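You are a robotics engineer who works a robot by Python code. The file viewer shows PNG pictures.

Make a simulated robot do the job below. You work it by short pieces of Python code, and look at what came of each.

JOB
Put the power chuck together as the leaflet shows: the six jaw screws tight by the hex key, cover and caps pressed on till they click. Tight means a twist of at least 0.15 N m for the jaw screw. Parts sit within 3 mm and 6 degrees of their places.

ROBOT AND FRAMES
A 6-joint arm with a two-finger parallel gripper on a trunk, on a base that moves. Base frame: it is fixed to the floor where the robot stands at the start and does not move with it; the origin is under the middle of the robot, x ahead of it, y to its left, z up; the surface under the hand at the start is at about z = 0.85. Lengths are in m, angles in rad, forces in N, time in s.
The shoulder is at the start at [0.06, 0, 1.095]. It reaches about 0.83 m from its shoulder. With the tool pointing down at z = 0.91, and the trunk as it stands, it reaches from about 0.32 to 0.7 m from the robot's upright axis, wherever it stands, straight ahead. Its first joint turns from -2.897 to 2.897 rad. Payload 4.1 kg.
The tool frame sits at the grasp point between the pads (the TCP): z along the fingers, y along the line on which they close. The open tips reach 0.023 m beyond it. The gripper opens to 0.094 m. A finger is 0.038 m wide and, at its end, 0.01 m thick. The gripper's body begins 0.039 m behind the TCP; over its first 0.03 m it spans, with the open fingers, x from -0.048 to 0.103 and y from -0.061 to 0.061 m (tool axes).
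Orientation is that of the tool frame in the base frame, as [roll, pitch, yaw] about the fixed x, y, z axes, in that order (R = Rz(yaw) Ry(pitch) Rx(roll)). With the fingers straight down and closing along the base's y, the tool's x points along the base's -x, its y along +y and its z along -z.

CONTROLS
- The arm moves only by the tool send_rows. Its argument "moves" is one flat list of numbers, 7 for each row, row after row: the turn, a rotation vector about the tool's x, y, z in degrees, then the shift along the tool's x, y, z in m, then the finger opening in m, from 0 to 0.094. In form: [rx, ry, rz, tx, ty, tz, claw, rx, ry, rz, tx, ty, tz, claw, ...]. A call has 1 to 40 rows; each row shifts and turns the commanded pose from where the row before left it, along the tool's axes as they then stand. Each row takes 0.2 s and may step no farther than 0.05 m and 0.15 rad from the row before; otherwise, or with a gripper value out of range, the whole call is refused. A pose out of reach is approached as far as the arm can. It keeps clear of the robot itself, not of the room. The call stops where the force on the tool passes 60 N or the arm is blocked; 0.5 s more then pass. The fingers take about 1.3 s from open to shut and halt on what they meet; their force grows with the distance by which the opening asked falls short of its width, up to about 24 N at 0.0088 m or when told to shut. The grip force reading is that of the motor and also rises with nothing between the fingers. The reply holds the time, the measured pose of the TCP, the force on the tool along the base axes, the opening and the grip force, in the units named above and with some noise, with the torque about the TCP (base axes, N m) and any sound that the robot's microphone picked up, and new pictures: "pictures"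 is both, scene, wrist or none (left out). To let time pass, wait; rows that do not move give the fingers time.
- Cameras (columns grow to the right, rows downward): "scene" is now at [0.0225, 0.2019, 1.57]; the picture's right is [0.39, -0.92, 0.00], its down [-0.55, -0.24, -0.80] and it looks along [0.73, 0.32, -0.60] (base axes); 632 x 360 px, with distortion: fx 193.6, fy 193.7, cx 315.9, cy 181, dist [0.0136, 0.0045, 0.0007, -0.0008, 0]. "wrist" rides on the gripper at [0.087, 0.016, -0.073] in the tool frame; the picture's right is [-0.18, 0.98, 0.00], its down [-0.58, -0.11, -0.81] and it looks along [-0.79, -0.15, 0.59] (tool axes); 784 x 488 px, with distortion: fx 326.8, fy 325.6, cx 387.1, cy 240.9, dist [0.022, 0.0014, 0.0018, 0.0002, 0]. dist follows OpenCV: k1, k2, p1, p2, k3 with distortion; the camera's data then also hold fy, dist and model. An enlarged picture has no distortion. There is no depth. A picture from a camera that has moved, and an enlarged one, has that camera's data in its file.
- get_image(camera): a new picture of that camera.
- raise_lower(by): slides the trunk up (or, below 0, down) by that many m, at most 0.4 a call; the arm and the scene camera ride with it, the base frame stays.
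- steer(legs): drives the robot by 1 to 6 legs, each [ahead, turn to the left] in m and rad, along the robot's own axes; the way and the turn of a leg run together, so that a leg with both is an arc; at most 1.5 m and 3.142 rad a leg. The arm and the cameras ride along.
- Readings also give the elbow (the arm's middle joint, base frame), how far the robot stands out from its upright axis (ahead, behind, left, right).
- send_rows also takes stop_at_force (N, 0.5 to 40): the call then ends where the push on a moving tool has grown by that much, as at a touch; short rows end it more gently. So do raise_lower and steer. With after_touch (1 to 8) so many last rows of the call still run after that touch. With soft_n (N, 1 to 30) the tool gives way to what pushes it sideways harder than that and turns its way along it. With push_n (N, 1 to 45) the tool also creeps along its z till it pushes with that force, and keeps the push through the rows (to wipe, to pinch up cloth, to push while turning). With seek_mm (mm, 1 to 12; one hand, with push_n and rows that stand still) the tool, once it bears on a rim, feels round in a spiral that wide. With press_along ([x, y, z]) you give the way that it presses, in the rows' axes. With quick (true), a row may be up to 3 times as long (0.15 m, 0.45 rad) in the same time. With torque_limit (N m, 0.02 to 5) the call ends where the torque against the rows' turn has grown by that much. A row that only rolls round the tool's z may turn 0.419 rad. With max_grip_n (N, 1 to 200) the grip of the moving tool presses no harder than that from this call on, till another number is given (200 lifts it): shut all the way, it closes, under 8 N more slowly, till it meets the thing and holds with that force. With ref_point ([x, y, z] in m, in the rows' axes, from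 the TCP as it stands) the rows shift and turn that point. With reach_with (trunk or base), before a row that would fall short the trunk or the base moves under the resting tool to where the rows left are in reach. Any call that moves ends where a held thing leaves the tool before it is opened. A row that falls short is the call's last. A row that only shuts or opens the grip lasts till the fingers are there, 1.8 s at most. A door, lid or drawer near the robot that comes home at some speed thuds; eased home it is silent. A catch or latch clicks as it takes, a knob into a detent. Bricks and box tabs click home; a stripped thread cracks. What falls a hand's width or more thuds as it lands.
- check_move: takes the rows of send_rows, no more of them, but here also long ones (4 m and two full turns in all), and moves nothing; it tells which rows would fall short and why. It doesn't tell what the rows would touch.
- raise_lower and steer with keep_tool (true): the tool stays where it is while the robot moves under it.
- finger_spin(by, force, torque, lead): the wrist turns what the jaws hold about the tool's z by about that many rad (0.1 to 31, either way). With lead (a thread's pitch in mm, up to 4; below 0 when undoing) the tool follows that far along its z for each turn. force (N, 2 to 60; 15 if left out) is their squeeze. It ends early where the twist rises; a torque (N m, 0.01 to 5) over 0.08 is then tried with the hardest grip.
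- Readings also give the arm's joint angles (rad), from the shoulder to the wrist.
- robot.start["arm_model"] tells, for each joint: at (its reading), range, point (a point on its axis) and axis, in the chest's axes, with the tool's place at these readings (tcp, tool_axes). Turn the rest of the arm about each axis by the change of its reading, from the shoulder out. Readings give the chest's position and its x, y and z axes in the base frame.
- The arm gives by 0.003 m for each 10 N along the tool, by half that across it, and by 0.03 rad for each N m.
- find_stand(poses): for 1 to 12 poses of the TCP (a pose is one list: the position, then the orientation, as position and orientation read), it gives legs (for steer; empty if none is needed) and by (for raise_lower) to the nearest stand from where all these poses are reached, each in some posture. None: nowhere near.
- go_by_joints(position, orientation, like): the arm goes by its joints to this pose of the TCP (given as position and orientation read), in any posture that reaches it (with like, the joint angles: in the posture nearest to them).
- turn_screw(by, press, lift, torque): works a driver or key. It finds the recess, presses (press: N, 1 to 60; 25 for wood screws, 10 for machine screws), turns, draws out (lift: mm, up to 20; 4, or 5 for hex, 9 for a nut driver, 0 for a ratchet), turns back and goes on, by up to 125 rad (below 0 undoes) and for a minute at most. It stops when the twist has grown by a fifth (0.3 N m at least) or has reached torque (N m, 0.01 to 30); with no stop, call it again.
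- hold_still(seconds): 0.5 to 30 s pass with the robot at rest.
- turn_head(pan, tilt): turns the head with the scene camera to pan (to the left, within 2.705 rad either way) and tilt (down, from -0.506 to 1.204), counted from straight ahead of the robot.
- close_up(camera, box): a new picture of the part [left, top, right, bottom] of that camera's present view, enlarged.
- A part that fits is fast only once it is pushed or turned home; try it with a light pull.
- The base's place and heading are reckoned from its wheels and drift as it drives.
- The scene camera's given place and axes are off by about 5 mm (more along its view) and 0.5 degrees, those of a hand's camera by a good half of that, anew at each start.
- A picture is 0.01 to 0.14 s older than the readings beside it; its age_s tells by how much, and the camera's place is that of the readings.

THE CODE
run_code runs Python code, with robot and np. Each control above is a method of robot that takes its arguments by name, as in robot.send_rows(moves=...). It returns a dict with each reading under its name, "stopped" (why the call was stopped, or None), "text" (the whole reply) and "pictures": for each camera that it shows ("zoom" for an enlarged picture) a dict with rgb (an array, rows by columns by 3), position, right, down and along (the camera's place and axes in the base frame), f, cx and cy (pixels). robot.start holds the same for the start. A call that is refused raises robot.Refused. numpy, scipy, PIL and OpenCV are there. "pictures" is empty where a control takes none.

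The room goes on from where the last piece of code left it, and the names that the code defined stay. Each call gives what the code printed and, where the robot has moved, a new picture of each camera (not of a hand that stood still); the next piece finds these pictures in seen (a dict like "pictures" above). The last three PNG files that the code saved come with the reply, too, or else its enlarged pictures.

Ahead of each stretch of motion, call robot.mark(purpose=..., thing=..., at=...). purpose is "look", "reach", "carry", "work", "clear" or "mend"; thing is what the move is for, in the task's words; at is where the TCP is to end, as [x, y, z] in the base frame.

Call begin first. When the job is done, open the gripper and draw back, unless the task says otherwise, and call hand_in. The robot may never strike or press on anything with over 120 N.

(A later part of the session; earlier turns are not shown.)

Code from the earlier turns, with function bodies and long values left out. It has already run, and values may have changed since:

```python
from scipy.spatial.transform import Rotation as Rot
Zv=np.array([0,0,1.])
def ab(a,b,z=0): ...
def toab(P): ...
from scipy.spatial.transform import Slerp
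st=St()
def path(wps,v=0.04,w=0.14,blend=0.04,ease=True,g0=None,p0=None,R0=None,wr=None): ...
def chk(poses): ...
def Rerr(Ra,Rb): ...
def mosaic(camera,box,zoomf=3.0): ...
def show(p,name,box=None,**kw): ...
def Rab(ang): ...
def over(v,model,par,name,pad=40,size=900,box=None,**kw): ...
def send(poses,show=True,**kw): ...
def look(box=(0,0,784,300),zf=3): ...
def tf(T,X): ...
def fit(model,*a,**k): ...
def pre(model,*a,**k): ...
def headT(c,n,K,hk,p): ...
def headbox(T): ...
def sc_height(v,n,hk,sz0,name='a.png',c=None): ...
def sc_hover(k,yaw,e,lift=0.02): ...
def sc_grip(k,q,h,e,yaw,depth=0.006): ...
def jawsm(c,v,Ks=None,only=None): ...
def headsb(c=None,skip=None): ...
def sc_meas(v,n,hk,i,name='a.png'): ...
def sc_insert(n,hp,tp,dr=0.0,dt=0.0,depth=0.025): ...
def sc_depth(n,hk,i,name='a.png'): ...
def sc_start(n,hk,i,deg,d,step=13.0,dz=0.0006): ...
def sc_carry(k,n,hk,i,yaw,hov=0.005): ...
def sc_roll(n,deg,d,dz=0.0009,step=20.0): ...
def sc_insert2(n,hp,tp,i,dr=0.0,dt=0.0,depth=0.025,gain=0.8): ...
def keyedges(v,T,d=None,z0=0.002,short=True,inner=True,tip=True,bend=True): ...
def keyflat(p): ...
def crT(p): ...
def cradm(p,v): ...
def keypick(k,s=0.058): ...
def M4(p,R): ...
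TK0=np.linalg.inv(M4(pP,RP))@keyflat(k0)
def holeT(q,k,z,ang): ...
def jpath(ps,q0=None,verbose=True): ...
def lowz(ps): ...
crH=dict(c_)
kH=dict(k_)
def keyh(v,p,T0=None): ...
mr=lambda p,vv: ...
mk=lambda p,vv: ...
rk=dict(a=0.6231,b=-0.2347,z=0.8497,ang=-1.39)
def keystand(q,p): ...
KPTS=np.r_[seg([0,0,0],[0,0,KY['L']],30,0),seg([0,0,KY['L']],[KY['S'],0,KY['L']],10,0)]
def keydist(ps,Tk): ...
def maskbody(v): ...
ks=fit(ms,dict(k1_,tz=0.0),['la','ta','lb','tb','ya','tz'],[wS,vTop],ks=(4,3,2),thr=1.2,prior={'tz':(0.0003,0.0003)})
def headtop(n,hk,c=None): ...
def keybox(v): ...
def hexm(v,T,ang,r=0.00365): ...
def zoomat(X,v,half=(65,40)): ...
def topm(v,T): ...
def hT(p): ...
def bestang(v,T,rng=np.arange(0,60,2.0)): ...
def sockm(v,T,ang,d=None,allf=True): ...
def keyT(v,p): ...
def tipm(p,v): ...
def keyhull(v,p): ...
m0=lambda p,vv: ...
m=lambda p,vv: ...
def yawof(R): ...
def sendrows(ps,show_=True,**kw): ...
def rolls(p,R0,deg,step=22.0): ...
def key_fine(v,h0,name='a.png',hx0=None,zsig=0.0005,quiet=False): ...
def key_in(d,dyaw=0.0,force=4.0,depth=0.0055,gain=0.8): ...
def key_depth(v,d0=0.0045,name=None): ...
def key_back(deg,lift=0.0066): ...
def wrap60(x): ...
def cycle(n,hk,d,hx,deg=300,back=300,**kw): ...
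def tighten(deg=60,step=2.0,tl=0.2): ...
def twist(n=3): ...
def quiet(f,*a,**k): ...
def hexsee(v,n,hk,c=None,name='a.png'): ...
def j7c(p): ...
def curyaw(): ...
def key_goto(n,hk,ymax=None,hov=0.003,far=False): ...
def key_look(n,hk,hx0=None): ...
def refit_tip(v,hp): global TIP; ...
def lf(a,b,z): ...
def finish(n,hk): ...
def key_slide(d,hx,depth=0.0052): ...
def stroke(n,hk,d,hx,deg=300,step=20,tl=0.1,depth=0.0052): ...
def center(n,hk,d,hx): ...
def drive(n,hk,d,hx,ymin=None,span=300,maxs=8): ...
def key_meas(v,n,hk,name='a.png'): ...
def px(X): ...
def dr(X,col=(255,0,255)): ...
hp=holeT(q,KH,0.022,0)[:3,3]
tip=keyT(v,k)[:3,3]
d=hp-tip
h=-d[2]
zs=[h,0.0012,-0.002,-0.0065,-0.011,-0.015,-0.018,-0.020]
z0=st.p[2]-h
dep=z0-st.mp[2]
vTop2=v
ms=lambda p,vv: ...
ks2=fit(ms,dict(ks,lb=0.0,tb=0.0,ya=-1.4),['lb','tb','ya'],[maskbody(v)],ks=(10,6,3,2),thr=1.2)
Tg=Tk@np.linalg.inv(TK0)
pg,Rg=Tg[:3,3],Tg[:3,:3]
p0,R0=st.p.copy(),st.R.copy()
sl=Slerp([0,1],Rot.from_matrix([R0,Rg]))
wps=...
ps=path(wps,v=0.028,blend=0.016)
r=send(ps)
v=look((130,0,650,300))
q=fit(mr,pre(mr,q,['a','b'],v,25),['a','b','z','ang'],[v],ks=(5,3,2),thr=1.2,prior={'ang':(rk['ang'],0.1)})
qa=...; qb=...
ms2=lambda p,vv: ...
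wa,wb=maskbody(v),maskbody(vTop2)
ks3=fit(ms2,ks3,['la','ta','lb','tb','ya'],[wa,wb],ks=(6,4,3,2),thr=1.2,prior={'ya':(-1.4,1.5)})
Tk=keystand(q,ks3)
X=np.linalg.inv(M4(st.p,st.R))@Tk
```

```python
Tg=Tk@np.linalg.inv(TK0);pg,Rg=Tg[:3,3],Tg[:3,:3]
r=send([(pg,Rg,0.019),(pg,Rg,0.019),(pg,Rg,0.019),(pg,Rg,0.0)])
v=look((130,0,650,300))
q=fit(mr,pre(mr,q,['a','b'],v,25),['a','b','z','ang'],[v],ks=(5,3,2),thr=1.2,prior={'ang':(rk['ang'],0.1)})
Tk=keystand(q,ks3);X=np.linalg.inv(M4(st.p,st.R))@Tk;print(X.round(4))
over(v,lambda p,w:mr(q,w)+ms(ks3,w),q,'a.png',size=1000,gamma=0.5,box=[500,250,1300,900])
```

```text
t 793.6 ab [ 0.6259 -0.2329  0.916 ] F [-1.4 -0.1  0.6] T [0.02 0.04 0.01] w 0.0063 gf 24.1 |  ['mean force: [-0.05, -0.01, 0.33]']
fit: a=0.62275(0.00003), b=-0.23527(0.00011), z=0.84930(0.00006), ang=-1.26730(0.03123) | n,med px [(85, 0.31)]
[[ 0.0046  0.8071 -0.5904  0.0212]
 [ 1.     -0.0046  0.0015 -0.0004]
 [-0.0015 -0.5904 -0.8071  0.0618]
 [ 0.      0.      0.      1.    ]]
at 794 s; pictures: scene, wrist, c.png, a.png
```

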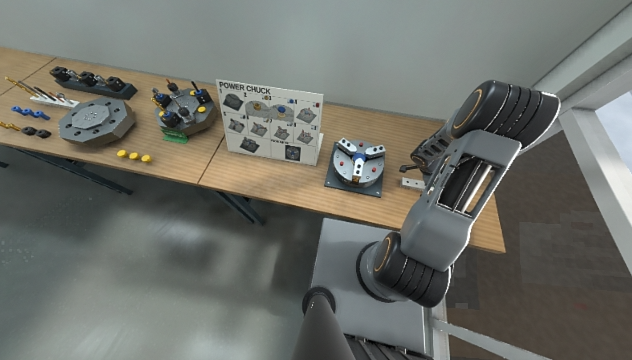

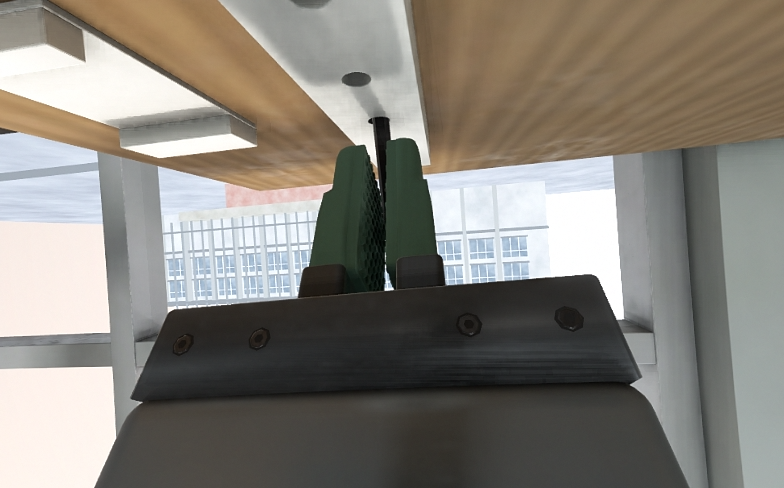

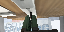

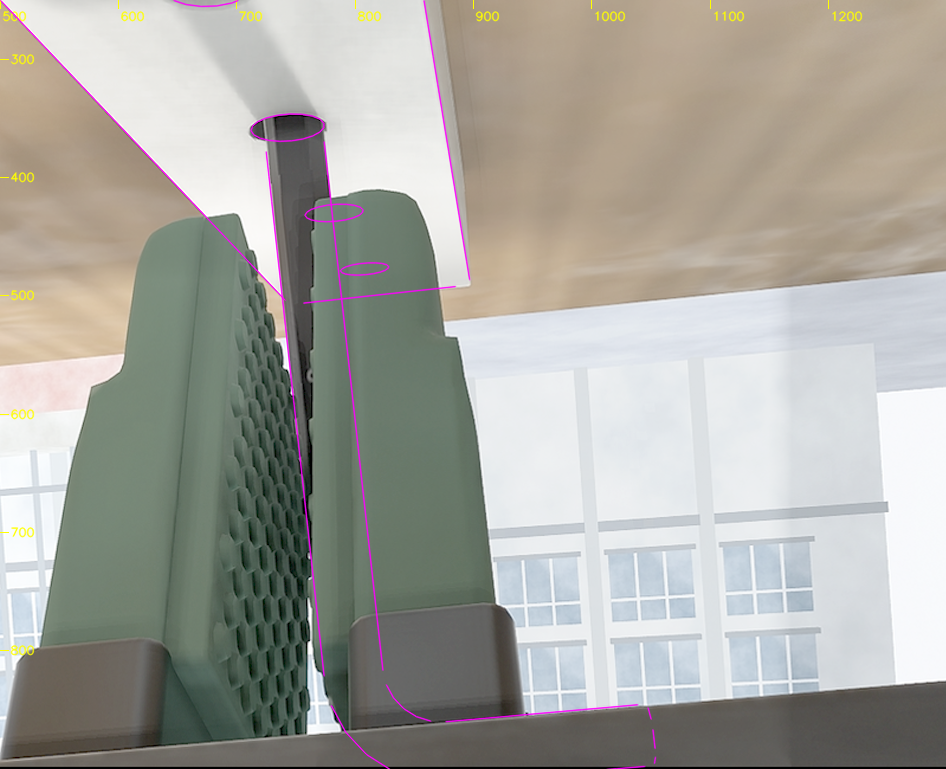

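```python
TK=TK0.copy();TK[:3,3]=[0.0212,0,0.0618]
Th=keyflat(dict(kH,z=kH['z']+0.008,ang=-1.4))@np.linalg.inv(TK);ph,Rh=Th[:3,3],Th[:3,:3];p0,R0=st.p.copy(),st.R.copy();ax=Tk[:3,2]
up=path([(p0+ax*0.026,R0,0.0)],v=0.012,ease=False)
ps=up+path([(p0+ax*0.052,R0,0.0),(ph+Zv*0.03,Rh,0.0),(ph,Rh,0.0)],p0=up[-1][0],R0=R0,g0=0.0,v=0.035,w=0.125,blend=0.025)
Xk=np.array([tf(M4(p,R)@TK,KPTS)[:,2].min() for p,R,g in ps]);print(np.c_[[toab(tf(M4(p,R)@TK,[0,0,0])[0]) for p,R,g in ps],Xk,lowz(ps)].round(3));chk(ps)
robot.mark(purpose='carry',thing='hex key',at=[float(x) for x in ph-Zv*0.008])
r=send(ps);print(r['joint angles'])
v=look((130,0,650,330))
c_=fit(cradm,pre(cradm,crH,['a','b'],v,25),['a','b','z','ang'],[maskbody(v)],ks=(5,3,2),thr=1.2)
Tk=keyh(v,{});Tt=keyflat(dict(a=kH['a']+c_['a']-crH['a'],b=kH['b']+c_['b']-crH['b'],z=c_['z']+0.01545,ang=-1.4));print(toab(Tk[:3,3]-Tt[:3,3])*1e3,Rerr(Tt[:3,:3],Tk[:3,:3]))
over(v,lambda p,w:cradm(c_,w)+keyedges(w,Tk,short=False),c_,'a.png',size=1000,gamma=0.7)
```

```text
[[ 0.623 -0.253  0.862  0.862  0.892  0.894 -0.127]
 [ 0.623 -0.253  0.871  0.871  0.9    0.903 -0.127]
 [ 0.624 -0.253  0.88   0.88   0.909  0.911 -0.127]
 [ 0.624 -0.253  0.898  0.898  0.927  0.929 -0.127]
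 [ 0.617 -0.248  0.901  0.901  0.942  0.935 -0.141]
 [ 0.608 -0.241  0.897  0.897  0.952  0.932 -0.161]
 [ 0.598 -0.234  0.893  0.893  0.962  0.93  -0.182]
 [ 0.589 -0.227  0.89   0.89   0.972  0.928 -0.204]
 [ 0.579 -0.221  0.888  0.888  0.982  0.927 -0.226]
 [ 0.57  -0.215  0.888  0.888  0.983  0.924 -0.249]
 [ 0.56  -0.209  0.888  0.888  0.973  0.918 -0.271]
 [ 0.551 -0.203  0.888  0.888  0.964  0.913 -0.293]
 [ 0.541 -0.198  0.89   0.89   0.953  0.909 -0.314]
 [ 0.532 -0.194  0.892  0.892  0.943  0.905 -0.334]
 [ 0.522 -0.19   0.895  0.895  0.932  0.901 -0.353]
 [ 0.513 -0.187  0.898  0.898  0.921  0.898 -0.37 ]
 [ 0.503 -0.185  0.902  0.902  0.911  0.895 -0.385]
 [ 0.5   -0.185  0.887  0.887  0.891  0.878 -0.391]
 [ 0.5   -0.185  0.874  0.874  0.877  0.864 -0.391]]
every row is in reach
t 797.8 ab [ 0.499  -0.2471  0.8931] F [-0.5  0.1  0.3] T [ 0.01 -0.    0.03] w 0.0063 gf 23.8 |  
[0.993, 0.99, 0.0, 1.782, 0.511, 1.257, 0.22]
fit: a=0.48174(0.00005), b=-0.19016(0.00007), z=0.85049(0.00014), ang=-1.48073(0.07545) | n,med px [(54, 0.26)]
[0.8201 0.5082 7.7118] [0.0137 0.0332 0.1819]
at 798 s; pictures: scene, wrist, c.png, a.png
```

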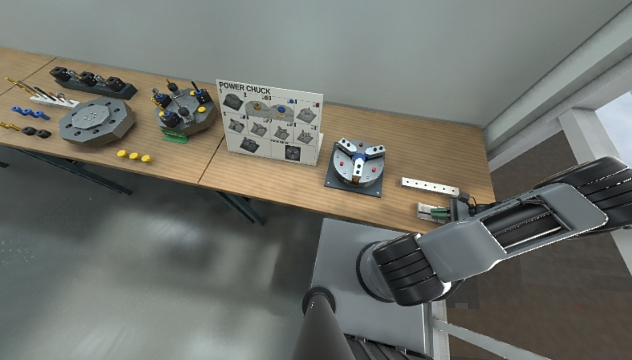

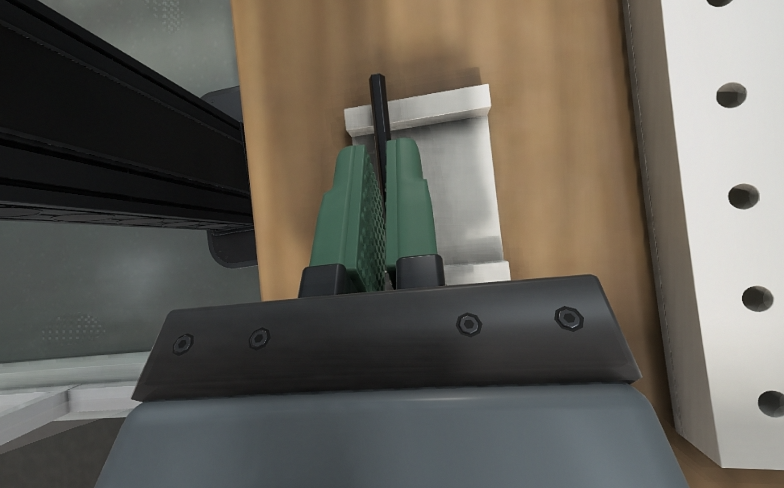

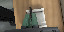

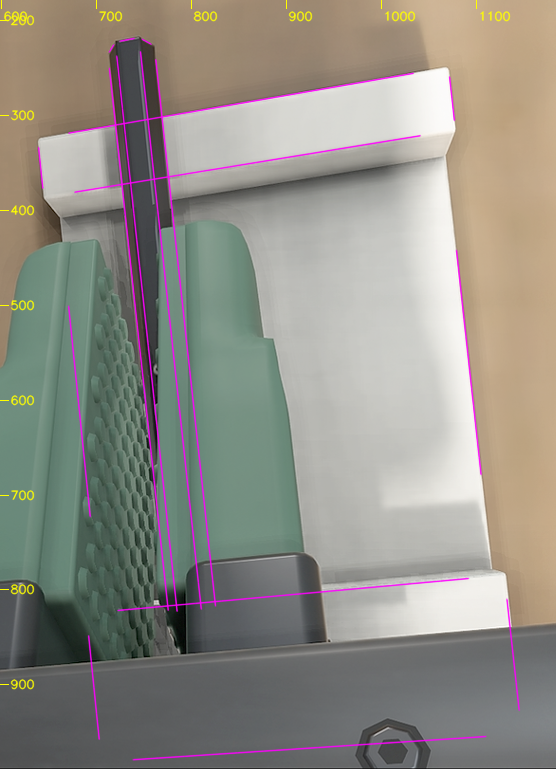

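```python
d=Tt[:3,3]-Tk[:3,3];h=-d[2];d[2]=0;p0=st.p+d*0.8
ps=[(p0+Zv*(z-h),st.R,0.0) for z in (0.0045,0.002,0.0005,-0.0008,-0.002)];z0=st.p[2]-h
r=send(ps,stop_at_force=2.5);gap=st.mp[2]-z0;print('height left %.1f'%(gap*1e3))
assert r['stopped'] and gap<0.002
end=ab(0.52,-0.245,1.07)
robot.mark(purpose='clear',thing='hex key',at=[float(x) for x in end])
r=send([(st.p,st.R,0.024)])
wps=[(st.p+Zv*0.045,st.R,0.03),(end,Rab(88.6),0.09)]
ps=path(wps,v=0.035,w=0.125,blend=0.03);print(lowz(ps).round(3)[:5].tolist());chk(ps)
r=send(ps);print(r['joint angles'])
sE=mosaic('scene',(315,125,470,230),6);show(sE,'a.png',size=1400,gamma=0.8)
```

```text
t 799.5 ab [ 0.4978 -0.2485  0.8854] F [-0.3 -0.2  1.3] T [-0.04 -0.   -0.02] w 0.0063 gf 23.9 | stopped in row 5: the force on the tool changed by as much as was asked; the commanded pose now lies on the ro 
height left 0.3
t 800.3 ab [ 0.4978 -0.2486  0.8854] F [-0.1 -0.7 -0.3] T [-0.01 -0.   -0.02] w 0.024 gf 0.2 |  ['mean force: [0.09, -0.18, 0.31]']
[[0.887, 0.874, -0.391], [0.916, 0.902, -0.39], [0.941, 0.919, -0.377], [0.964, 0.936, -0.362], [0.988, 0.953, -0.346]]
every row is in reach
t 802.9 ab [ 0.52   -0.2444  1.0702] F [ 0.5 -1.   0.2] T [-0.01 -0.02  0.02] w 0.0901 gf 0.2 |  
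[0.696, 0.141, 0.0, 2.218, 0.005, 0.777, 0.911]
at 803 s; pictures: scene, wrist, a.png
```

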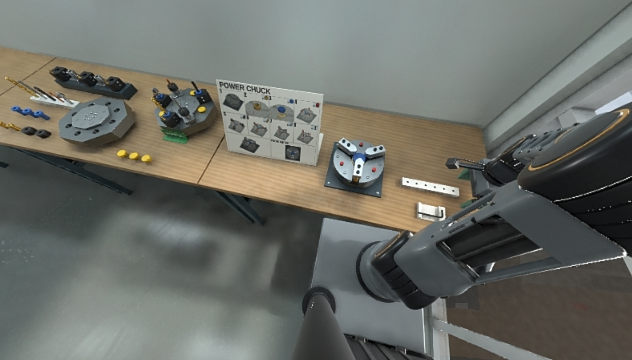

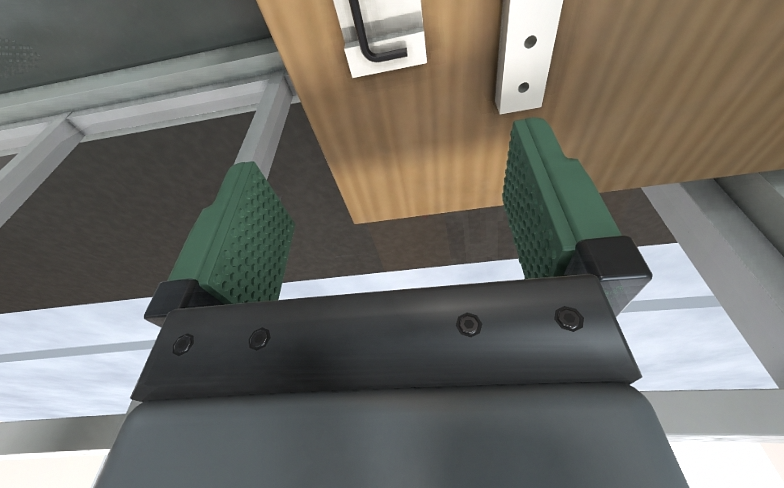

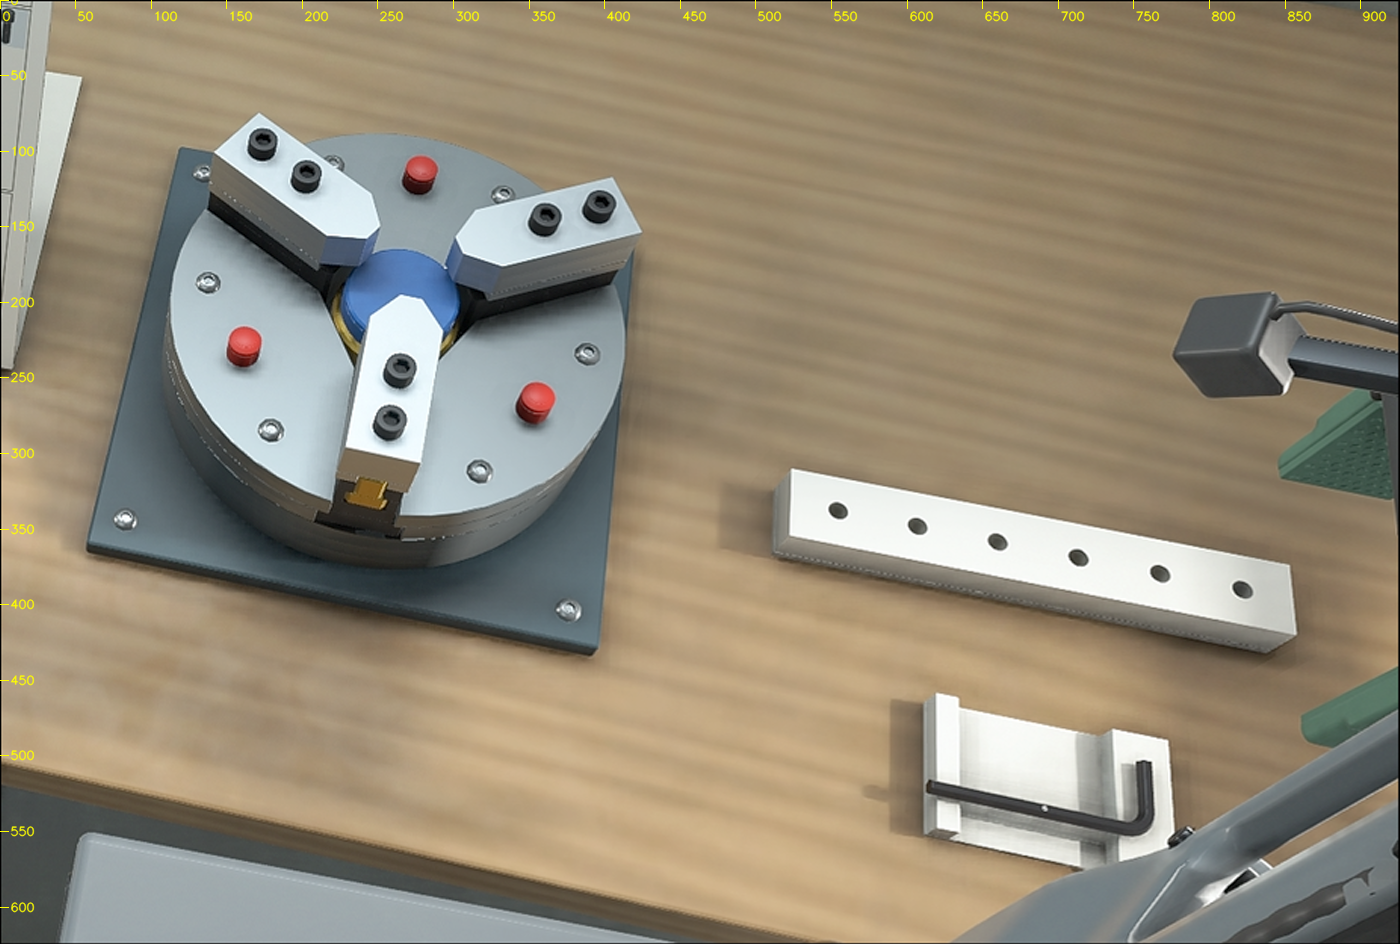

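```python
r = robot.get_image(camera="scene")
from PIL import Image
Image.fromarray(r["pictures"]["scene"]["rgb"]).resize((1264,720), Image.LANCZOS).save("final_scene.png")
r2 = robot.get_image(camera="wrist")
Image.fromarray(r2["pictures"]["wrist"]["rgb"]).save("final_wrist.png")
print(r["text"][:800])
```

```text
taken
at 803 s; pictures: final_scene.png, final_wrist.png
```

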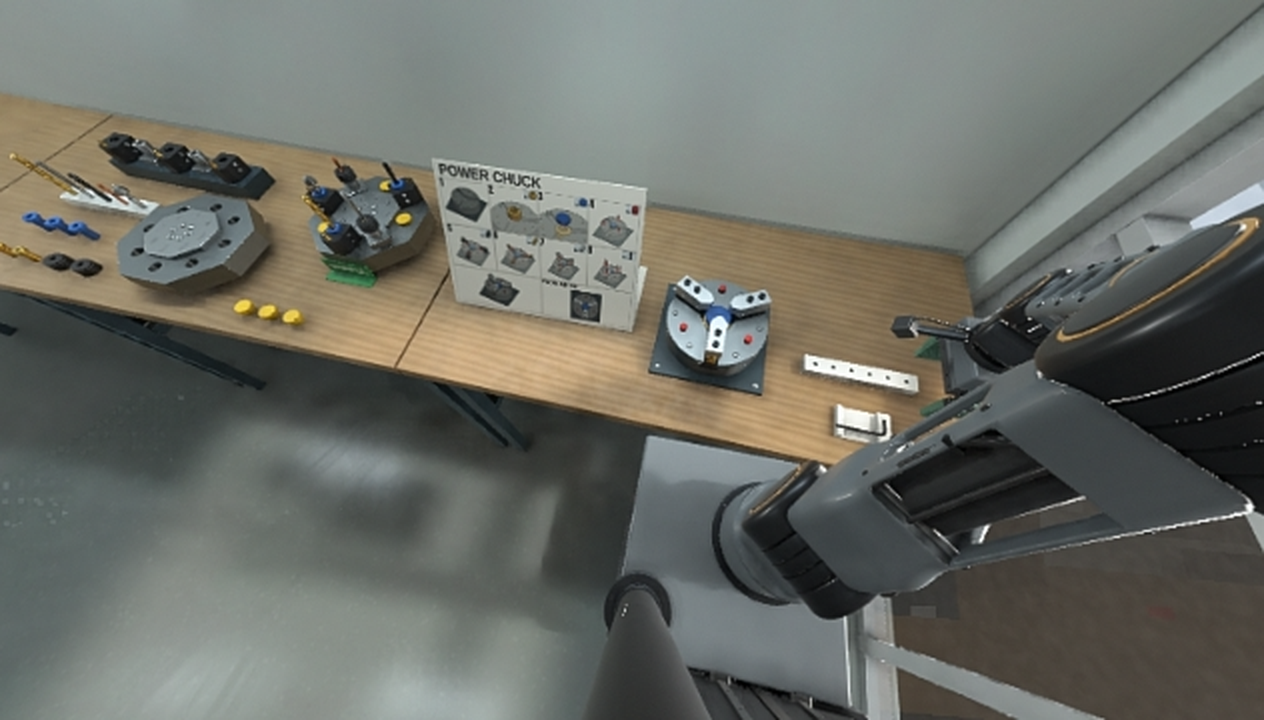

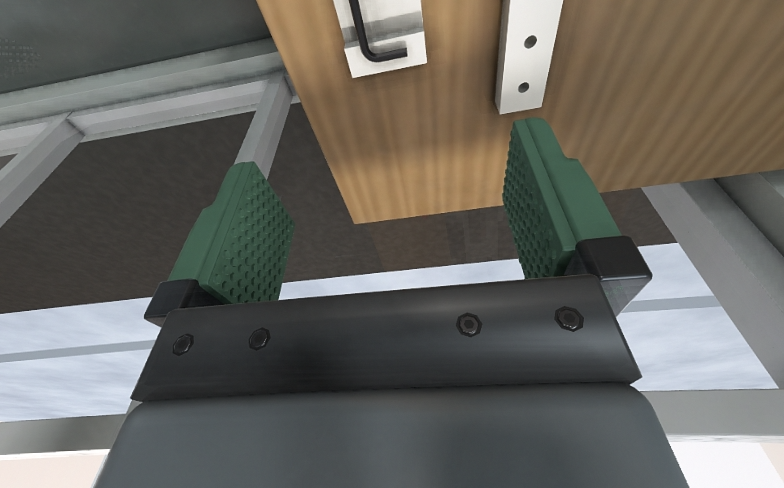

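Request:
hand_in()

```text
Handed in.
```

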